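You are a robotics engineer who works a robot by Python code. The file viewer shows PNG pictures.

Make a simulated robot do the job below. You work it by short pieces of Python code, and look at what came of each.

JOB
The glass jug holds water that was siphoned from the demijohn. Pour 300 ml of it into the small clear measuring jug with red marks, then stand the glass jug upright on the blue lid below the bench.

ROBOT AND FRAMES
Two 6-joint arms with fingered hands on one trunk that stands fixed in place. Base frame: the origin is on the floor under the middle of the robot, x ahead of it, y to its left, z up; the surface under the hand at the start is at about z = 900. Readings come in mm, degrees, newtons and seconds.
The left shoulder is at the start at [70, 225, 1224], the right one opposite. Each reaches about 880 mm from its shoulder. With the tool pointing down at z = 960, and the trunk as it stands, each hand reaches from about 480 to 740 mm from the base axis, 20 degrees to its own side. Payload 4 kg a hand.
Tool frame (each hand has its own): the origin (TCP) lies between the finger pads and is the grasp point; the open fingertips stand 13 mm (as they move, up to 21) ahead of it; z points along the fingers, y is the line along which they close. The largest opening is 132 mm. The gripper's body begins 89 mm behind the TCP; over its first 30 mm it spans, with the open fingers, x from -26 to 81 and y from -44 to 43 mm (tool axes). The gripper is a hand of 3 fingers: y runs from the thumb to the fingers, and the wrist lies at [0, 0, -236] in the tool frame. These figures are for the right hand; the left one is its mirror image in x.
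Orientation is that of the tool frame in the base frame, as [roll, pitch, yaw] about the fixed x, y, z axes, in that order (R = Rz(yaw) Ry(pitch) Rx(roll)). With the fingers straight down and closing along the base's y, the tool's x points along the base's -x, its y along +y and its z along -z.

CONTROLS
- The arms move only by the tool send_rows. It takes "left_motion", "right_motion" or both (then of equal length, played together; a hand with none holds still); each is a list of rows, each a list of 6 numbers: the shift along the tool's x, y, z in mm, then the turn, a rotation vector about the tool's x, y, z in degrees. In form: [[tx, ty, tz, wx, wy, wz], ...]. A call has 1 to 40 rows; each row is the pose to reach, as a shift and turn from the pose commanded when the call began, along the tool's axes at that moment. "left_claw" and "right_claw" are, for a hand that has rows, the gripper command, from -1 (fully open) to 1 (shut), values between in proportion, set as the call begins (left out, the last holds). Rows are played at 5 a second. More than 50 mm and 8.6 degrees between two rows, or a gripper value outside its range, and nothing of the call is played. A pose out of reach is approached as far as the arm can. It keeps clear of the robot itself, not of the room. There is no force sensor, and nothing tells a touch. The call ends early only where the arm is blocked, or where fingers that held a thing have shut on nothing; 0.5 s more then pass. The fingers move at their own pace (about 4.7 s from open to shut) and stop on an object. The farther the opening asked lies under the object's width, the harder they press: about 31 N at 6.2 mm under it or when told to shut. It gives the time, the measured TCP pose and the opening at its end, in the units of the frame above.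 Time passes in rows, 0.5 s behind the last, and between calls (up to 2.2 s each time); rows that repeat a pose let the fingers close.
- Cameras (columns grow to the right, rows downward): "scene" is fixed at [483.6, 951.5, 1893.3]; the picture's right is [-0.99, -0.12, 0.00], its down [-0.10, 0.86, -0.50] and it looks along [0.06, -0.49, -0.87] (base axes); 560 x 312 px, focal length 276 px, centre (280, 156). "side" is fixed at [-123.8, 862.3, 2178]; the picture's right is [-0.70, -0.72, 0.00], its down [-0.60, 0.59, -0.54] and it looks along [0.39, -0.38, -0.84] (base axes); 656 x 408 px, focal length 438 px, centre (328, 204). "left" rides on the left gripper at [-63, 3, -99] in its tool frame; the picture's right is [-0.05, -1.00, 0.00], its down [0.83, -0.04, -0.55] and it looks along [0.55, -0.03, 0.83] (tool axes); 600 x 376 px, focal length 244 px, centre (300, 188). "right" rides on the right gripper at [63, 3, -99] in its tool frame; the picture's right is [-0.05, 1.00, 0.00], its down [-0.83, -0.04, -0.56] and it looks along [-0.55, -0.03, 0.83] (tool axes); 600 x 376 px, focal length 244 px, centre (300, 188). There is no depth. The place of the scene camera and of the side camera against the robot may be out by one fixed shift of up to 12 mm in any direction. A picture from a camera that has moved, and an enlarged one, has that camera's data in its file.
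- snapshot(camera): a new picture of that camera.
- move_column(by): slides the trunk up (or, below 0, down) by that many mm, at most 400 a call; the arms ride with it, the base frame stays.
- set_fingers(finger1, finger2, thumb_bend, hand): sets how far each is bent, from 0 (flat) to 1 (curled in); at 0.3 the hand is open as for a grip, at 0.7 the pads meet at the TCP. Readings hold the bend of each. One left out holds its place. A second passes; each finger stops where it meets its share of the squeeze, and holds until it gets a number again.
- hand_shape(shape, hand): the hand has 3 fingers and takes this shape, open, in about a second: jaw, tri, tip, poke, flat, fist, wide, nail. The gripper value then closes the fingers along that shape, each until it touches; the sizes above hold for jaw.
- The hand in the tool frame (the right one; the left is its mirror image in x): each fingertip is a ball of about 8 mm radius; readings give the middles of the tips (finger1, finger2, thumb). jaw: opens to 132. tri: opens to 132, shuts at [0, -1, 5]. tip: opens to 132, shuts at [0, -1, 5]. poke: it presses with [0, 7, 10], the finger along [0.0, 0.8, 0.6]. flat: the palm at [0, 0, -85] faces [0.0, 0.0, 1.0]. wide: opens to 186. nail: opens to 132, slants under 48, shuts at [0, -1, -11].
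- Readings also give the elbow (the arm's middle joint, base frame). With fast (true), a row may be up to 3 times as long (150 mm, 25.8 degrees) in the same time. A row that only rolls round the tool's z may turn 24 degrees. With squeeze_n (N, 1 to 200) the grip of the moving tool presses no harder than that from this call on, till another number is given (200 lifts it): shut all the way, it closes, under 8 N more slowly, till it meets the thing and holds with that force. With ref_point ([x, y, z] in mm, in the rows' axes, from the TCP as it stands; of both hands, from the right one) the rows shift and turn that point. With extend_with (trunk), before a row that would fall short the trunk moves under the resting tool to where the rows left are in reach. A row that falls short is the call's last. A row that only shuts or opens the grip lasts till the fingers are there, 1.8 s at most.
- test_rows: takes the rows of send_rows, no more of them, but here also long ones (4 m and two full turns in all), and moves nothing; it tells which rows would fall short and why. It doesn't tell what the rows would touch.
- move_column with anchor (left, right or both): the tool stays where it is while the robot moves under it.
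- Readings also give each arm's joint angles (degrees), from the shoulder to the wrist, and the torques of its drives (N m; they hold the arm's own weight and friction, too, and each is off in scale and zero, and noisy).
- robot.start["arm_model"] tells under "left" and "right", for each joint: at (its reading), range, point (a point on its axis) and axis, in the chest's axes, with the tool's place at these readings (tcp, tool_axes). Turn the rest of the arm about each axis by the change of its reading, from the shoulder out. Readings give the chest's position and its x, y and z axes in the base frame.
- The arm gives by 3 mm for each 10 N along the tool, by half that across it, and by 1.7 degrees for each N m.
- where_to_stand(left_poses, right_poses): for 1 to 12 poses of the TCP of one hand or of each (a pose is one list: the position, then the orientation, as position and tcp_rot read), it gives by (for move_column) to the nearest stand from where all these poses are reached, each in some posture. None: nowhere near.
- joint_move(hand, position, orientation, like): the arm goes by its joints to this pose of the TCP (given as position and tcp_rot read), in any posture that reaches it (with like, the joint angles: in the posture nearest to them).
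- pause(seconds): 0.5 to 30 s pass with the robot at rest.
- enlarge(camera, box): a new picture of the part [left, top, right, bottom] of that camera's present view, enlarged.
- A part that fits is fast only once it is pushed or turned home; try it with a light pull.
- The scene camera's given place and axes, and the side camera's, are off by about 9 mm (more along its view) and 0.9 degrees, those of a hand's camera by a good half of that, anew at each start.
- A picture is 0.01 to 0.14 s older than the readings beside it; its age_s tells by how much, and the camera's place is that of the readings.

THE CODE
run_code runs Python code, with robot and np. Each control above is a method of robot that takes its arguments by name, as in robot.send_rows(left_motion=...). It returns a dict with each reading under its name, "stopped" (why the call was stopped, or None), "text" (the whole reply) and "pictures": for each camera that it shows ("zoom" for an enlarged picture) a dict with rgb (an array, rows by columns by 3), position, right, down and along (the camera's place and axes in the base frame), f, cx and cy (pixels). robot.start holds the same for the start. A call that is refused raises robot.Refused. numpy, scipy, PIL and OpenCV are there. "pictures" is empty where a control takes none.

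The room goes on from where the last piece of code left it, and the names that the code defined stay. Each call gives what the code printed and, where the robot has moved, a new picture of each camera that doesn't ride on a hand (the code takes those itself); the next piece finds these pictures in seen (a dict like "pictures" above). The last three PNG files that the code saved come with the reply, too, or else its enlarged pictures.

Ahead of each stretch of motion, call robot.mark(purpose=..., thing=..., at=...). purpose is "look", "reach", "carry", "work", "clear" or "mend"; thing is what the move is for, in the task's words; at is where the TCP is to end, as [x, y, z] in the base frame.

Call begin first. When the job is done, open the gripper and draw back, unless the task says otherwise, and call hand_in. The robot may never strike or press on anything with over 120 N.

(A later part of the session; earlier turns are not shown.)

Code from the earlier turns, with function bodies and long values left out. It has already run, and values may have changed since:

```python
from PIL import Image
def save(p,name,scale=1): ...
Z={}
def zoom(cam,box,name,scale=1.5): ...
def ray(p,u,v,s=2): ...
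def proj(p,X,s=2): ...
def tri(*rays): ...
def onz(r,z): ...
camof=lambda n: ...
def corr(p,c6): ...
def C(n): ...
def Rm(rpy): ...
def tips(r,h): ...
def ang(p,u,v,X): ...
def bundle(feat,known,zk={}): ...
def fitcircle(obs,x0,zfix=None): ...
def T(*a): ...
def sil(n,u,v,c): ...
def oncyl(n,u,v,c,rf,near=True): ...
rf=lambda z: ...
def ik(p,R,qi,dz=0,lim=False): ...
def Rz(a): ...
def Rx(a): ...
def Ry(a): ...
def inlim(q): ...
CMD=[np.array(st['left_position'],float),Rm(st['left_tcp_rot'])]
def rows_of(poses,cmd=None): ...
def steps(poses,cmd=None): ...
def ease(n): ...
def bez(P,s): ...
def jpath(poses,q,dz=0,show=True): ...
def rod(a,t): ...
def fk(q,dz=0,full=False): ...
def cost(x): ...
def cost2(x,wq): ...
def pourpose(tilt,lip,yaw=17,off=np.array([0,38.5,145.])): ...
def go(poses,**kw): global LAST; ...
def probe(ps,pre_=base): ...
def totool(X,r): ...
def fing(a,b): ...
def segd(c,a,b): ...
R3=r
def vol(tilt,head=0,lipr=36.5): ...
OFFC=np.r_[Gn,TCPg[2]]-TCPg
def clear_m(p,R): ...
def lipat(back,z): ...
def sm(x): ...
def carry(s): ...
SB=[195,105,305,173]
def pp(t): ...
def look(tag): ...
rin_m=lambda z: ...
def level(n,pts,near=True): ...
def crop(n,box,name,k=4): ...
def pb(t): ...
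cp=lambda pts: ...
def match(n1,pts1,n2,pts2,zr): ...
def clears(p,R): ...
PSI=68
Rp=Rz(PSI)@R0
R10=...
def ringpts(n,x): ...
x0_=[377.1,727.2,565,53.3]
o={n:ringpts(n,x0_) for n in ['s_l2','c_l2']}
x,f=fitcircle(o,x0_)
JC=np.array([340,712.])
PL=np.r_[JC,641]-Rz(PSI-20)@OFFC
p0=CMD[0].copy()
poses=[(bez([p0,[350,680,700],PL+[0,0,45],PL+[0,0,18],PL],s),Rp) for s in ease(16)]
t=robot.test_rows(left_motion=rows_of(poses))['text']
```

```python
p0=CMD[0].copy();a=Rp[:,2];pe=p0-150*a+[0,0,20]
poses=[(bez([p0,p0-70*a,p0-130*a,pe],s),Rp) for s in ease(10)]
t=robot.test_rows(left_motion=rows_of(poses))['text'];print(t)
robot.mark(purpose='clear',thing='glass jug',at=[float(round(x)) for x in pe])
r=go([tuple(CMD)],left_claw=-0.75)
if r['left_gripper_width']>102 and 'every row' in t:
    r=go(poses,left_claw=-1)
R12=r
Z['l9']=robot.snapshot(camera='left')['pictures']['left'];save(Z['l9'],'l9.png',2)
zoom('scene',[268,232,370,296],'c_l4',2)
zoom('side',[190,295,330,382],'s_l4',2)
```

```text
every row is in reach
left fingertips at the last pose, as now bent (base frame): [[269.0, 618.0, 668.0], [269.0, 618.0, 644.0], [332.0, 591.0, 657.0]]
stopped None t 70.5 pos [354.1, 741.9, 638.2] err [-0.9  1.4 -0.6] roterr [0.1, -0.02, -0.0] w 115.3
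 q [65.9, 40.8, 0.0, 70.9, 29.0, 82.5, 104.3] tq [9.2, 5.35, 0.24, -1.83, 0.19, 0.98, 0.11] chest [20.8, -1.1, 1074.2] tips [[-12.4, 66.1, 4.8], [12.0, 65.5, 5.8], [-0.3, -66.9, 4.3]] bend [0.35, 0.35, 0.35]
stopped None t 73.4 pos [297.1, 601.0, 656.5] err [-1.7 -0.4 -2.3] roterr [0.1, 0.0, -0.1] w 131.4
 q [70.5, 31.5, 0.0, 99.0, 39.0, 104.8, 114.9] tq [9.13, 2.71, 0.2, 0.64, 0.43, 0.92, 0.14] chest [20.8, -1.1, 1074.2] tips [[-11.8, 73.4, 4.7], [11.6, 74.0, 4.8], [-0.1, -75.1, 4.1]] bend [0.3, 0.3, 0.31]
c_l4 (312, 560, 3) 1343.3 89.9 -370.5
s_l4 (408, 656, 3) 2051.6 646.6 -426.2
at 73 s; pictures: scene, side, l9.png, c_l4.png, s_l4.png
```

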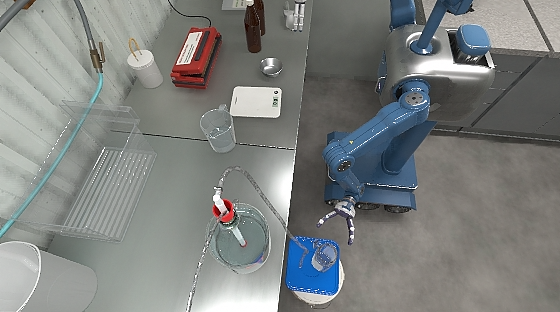

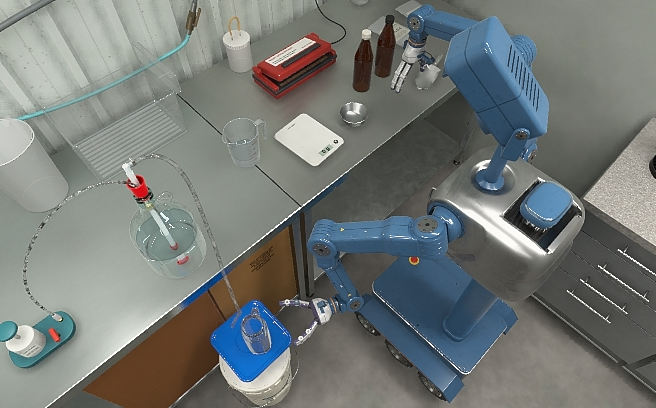

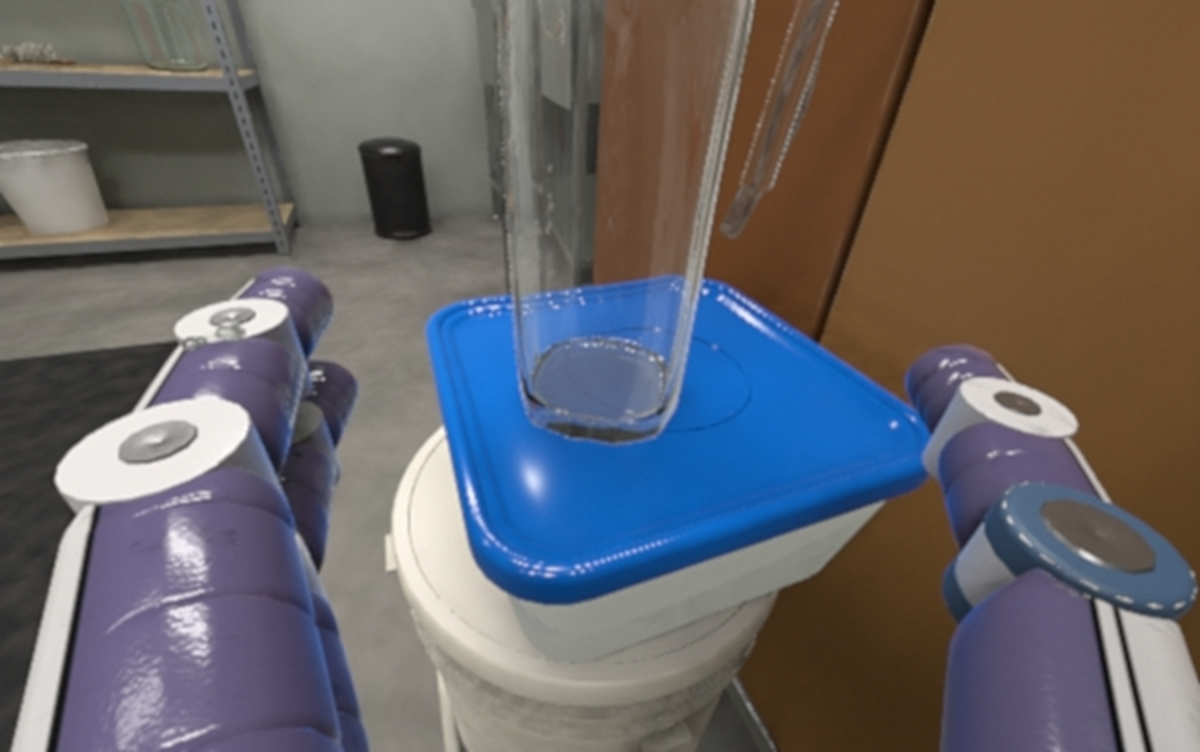

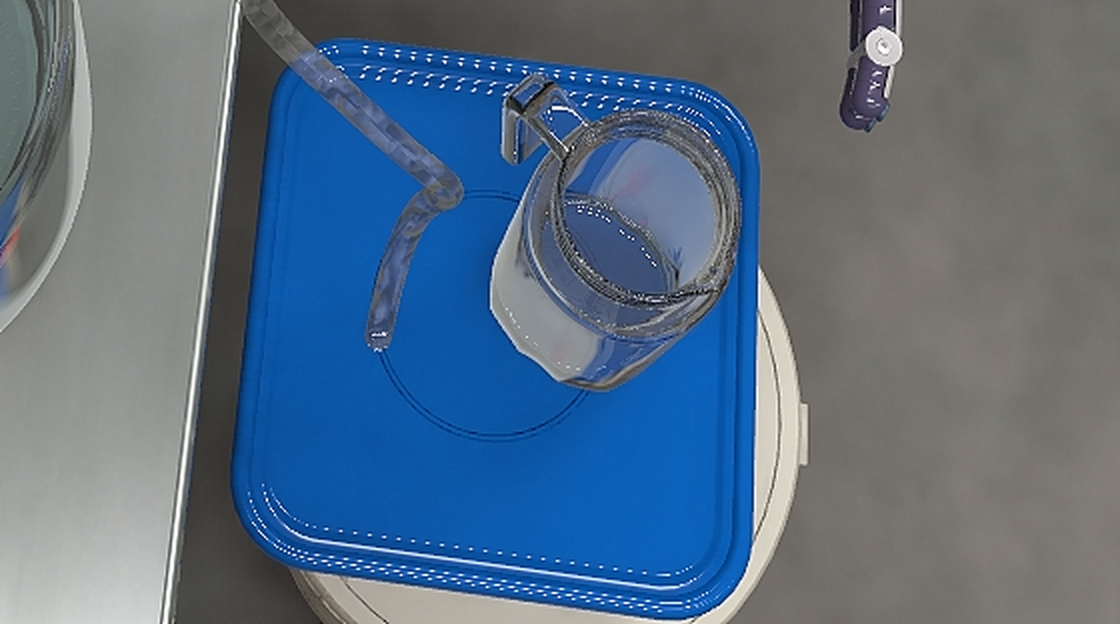

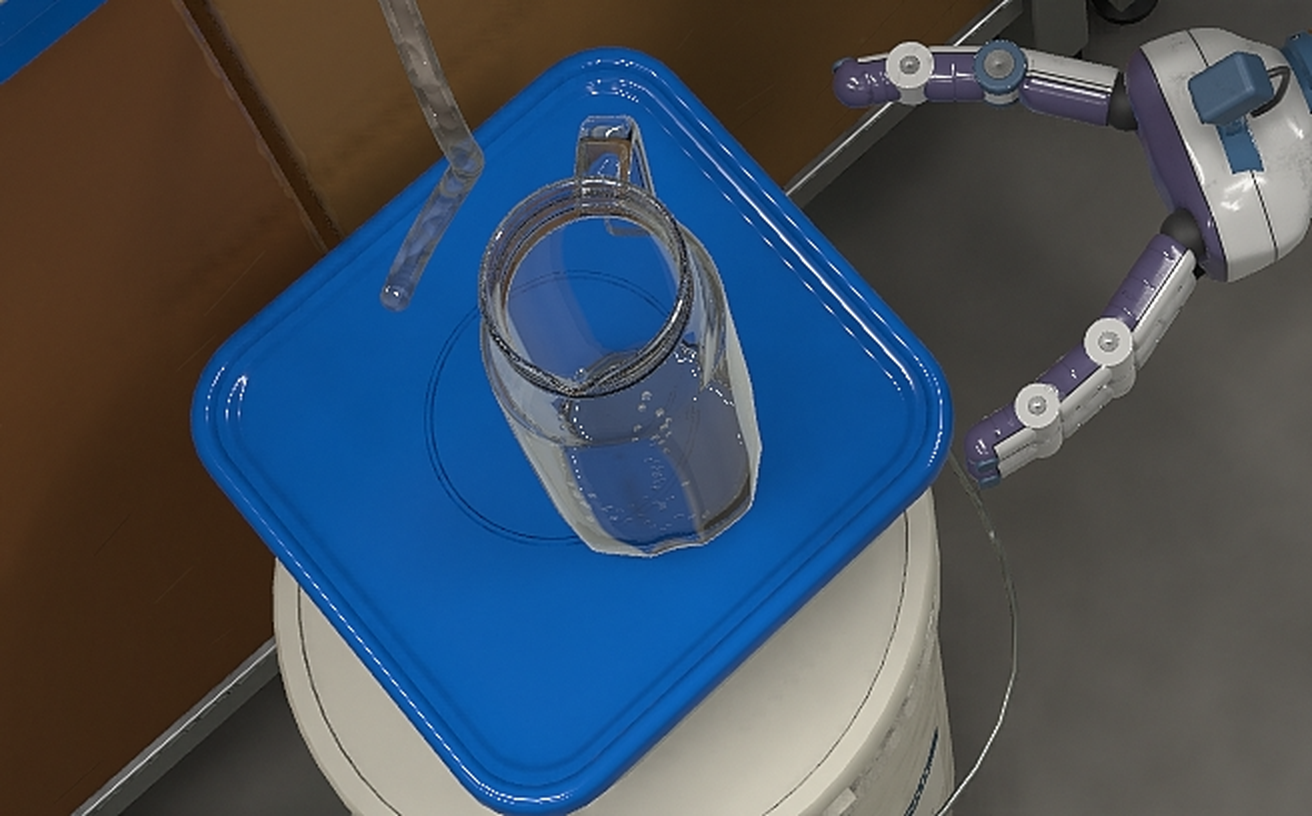

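```python
zoom('side',[170,30,460,235],'s_end',2)
zoom('side',SB,'s_fin',2)
a=robot.start['pictures']['side']['rgb'].astype(float);b=robot.snapshot(camera='side')['pictures']['side']['rgb'].astype(float)
Image.fromarray(np.clip(np.abs(a-b)*3,0,255).astype(np.uint8)).resize((1312,816)).save('diff.png')
print('tips to jug axis',np.linalg.norm(tips(R12,'left')[:,:2]-JC,axis=1))
```

```text
s_end (408, 656, 3) 871.4 353.9 346.3
s_fin (408, 656, 3) 2611.2 793.2 591.6
tips to jug axis [134.8 135.  138.4]
at 73 s; pictures: s_end.png, s_fin.png, diff.png
```

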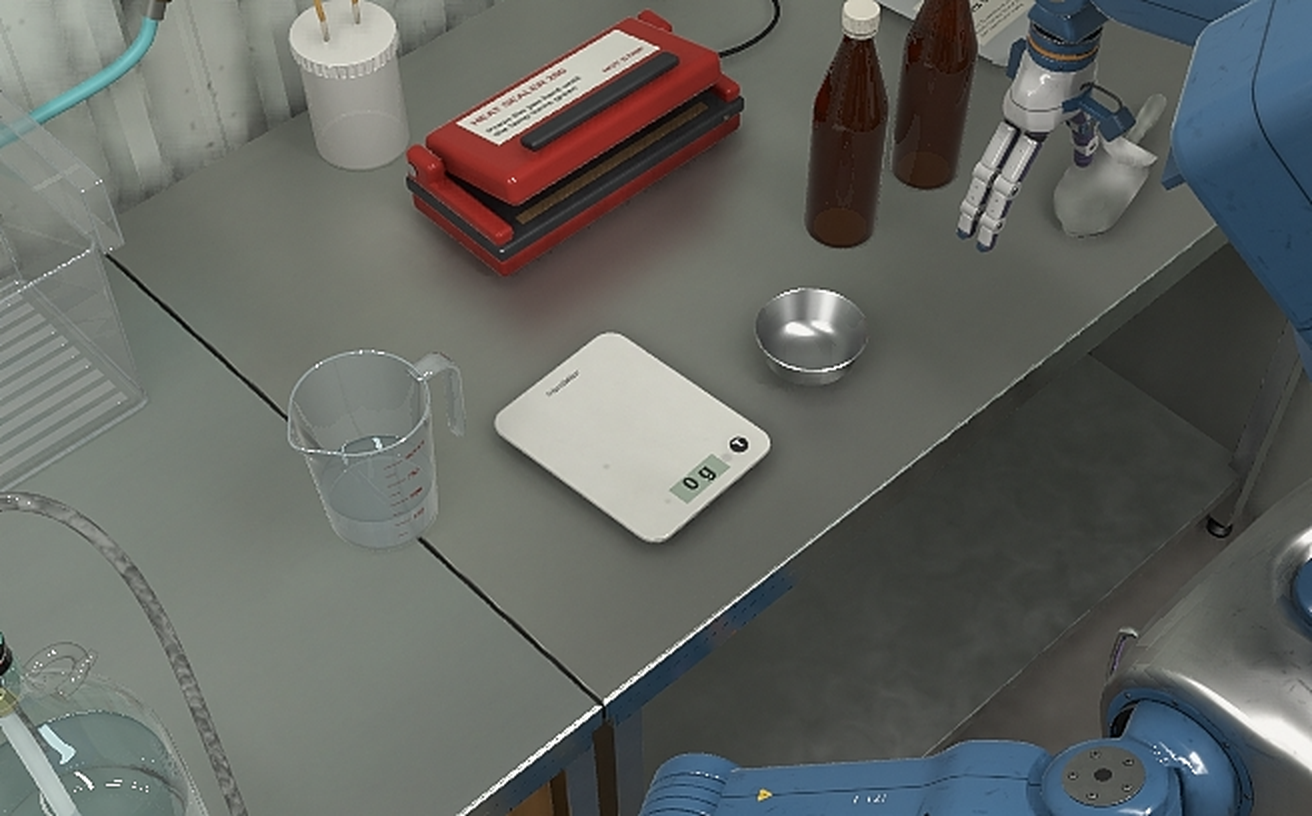

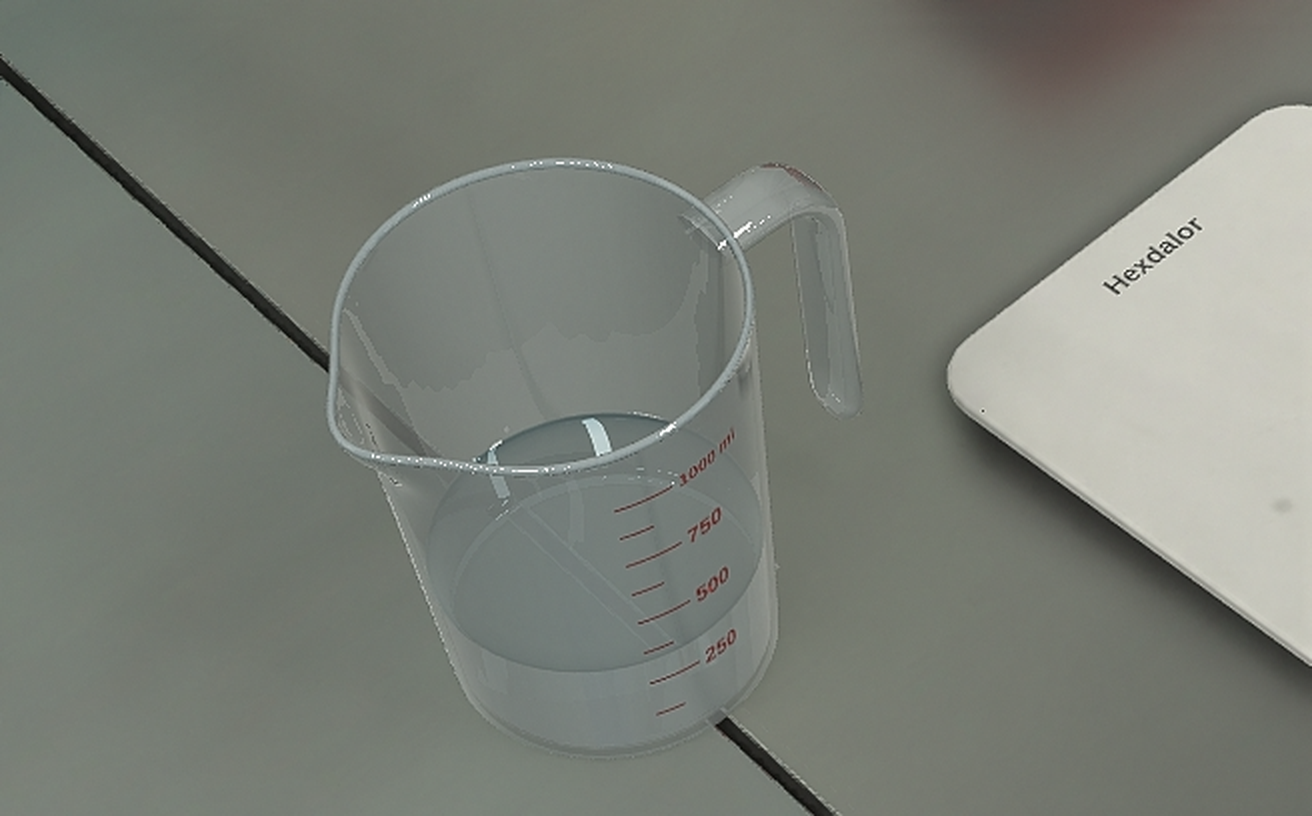

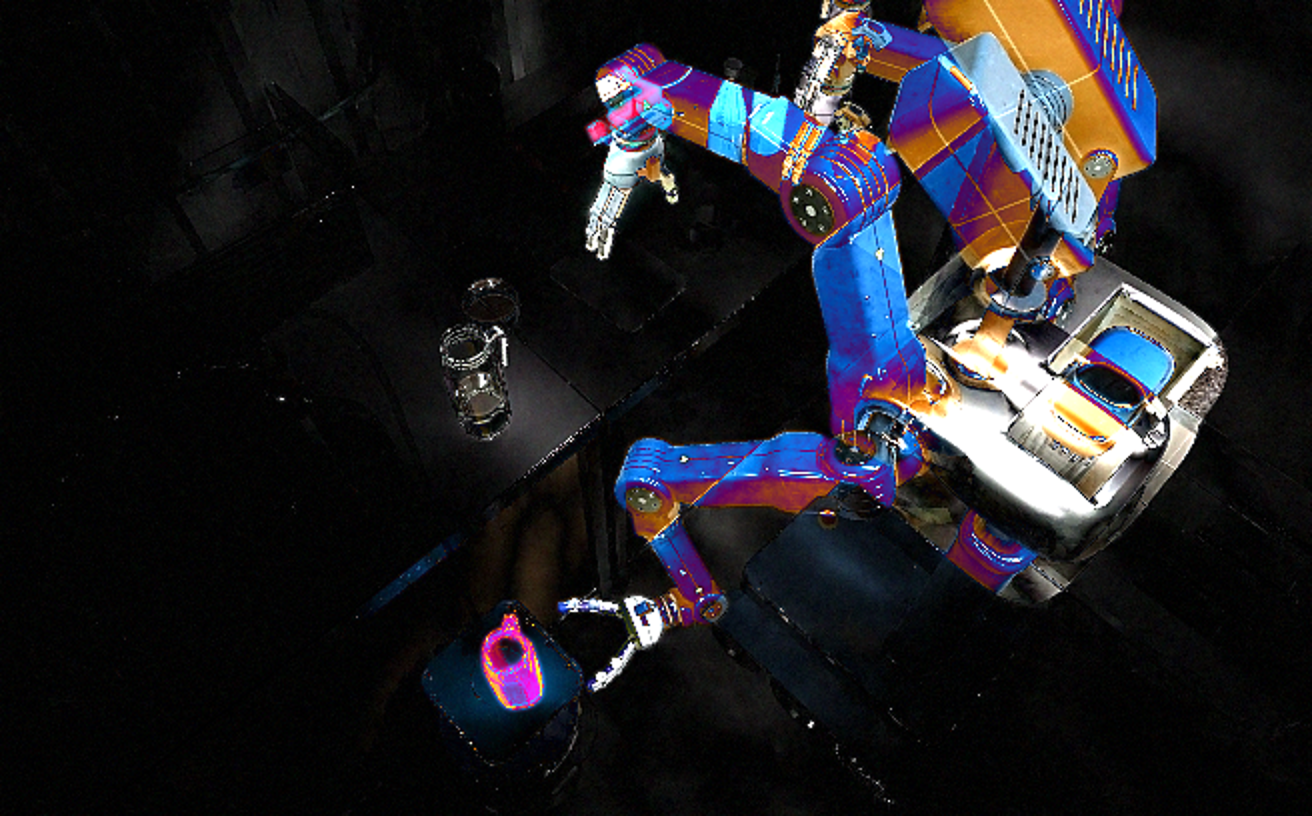

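Request:
hand_in()

```text
Handed in.
```

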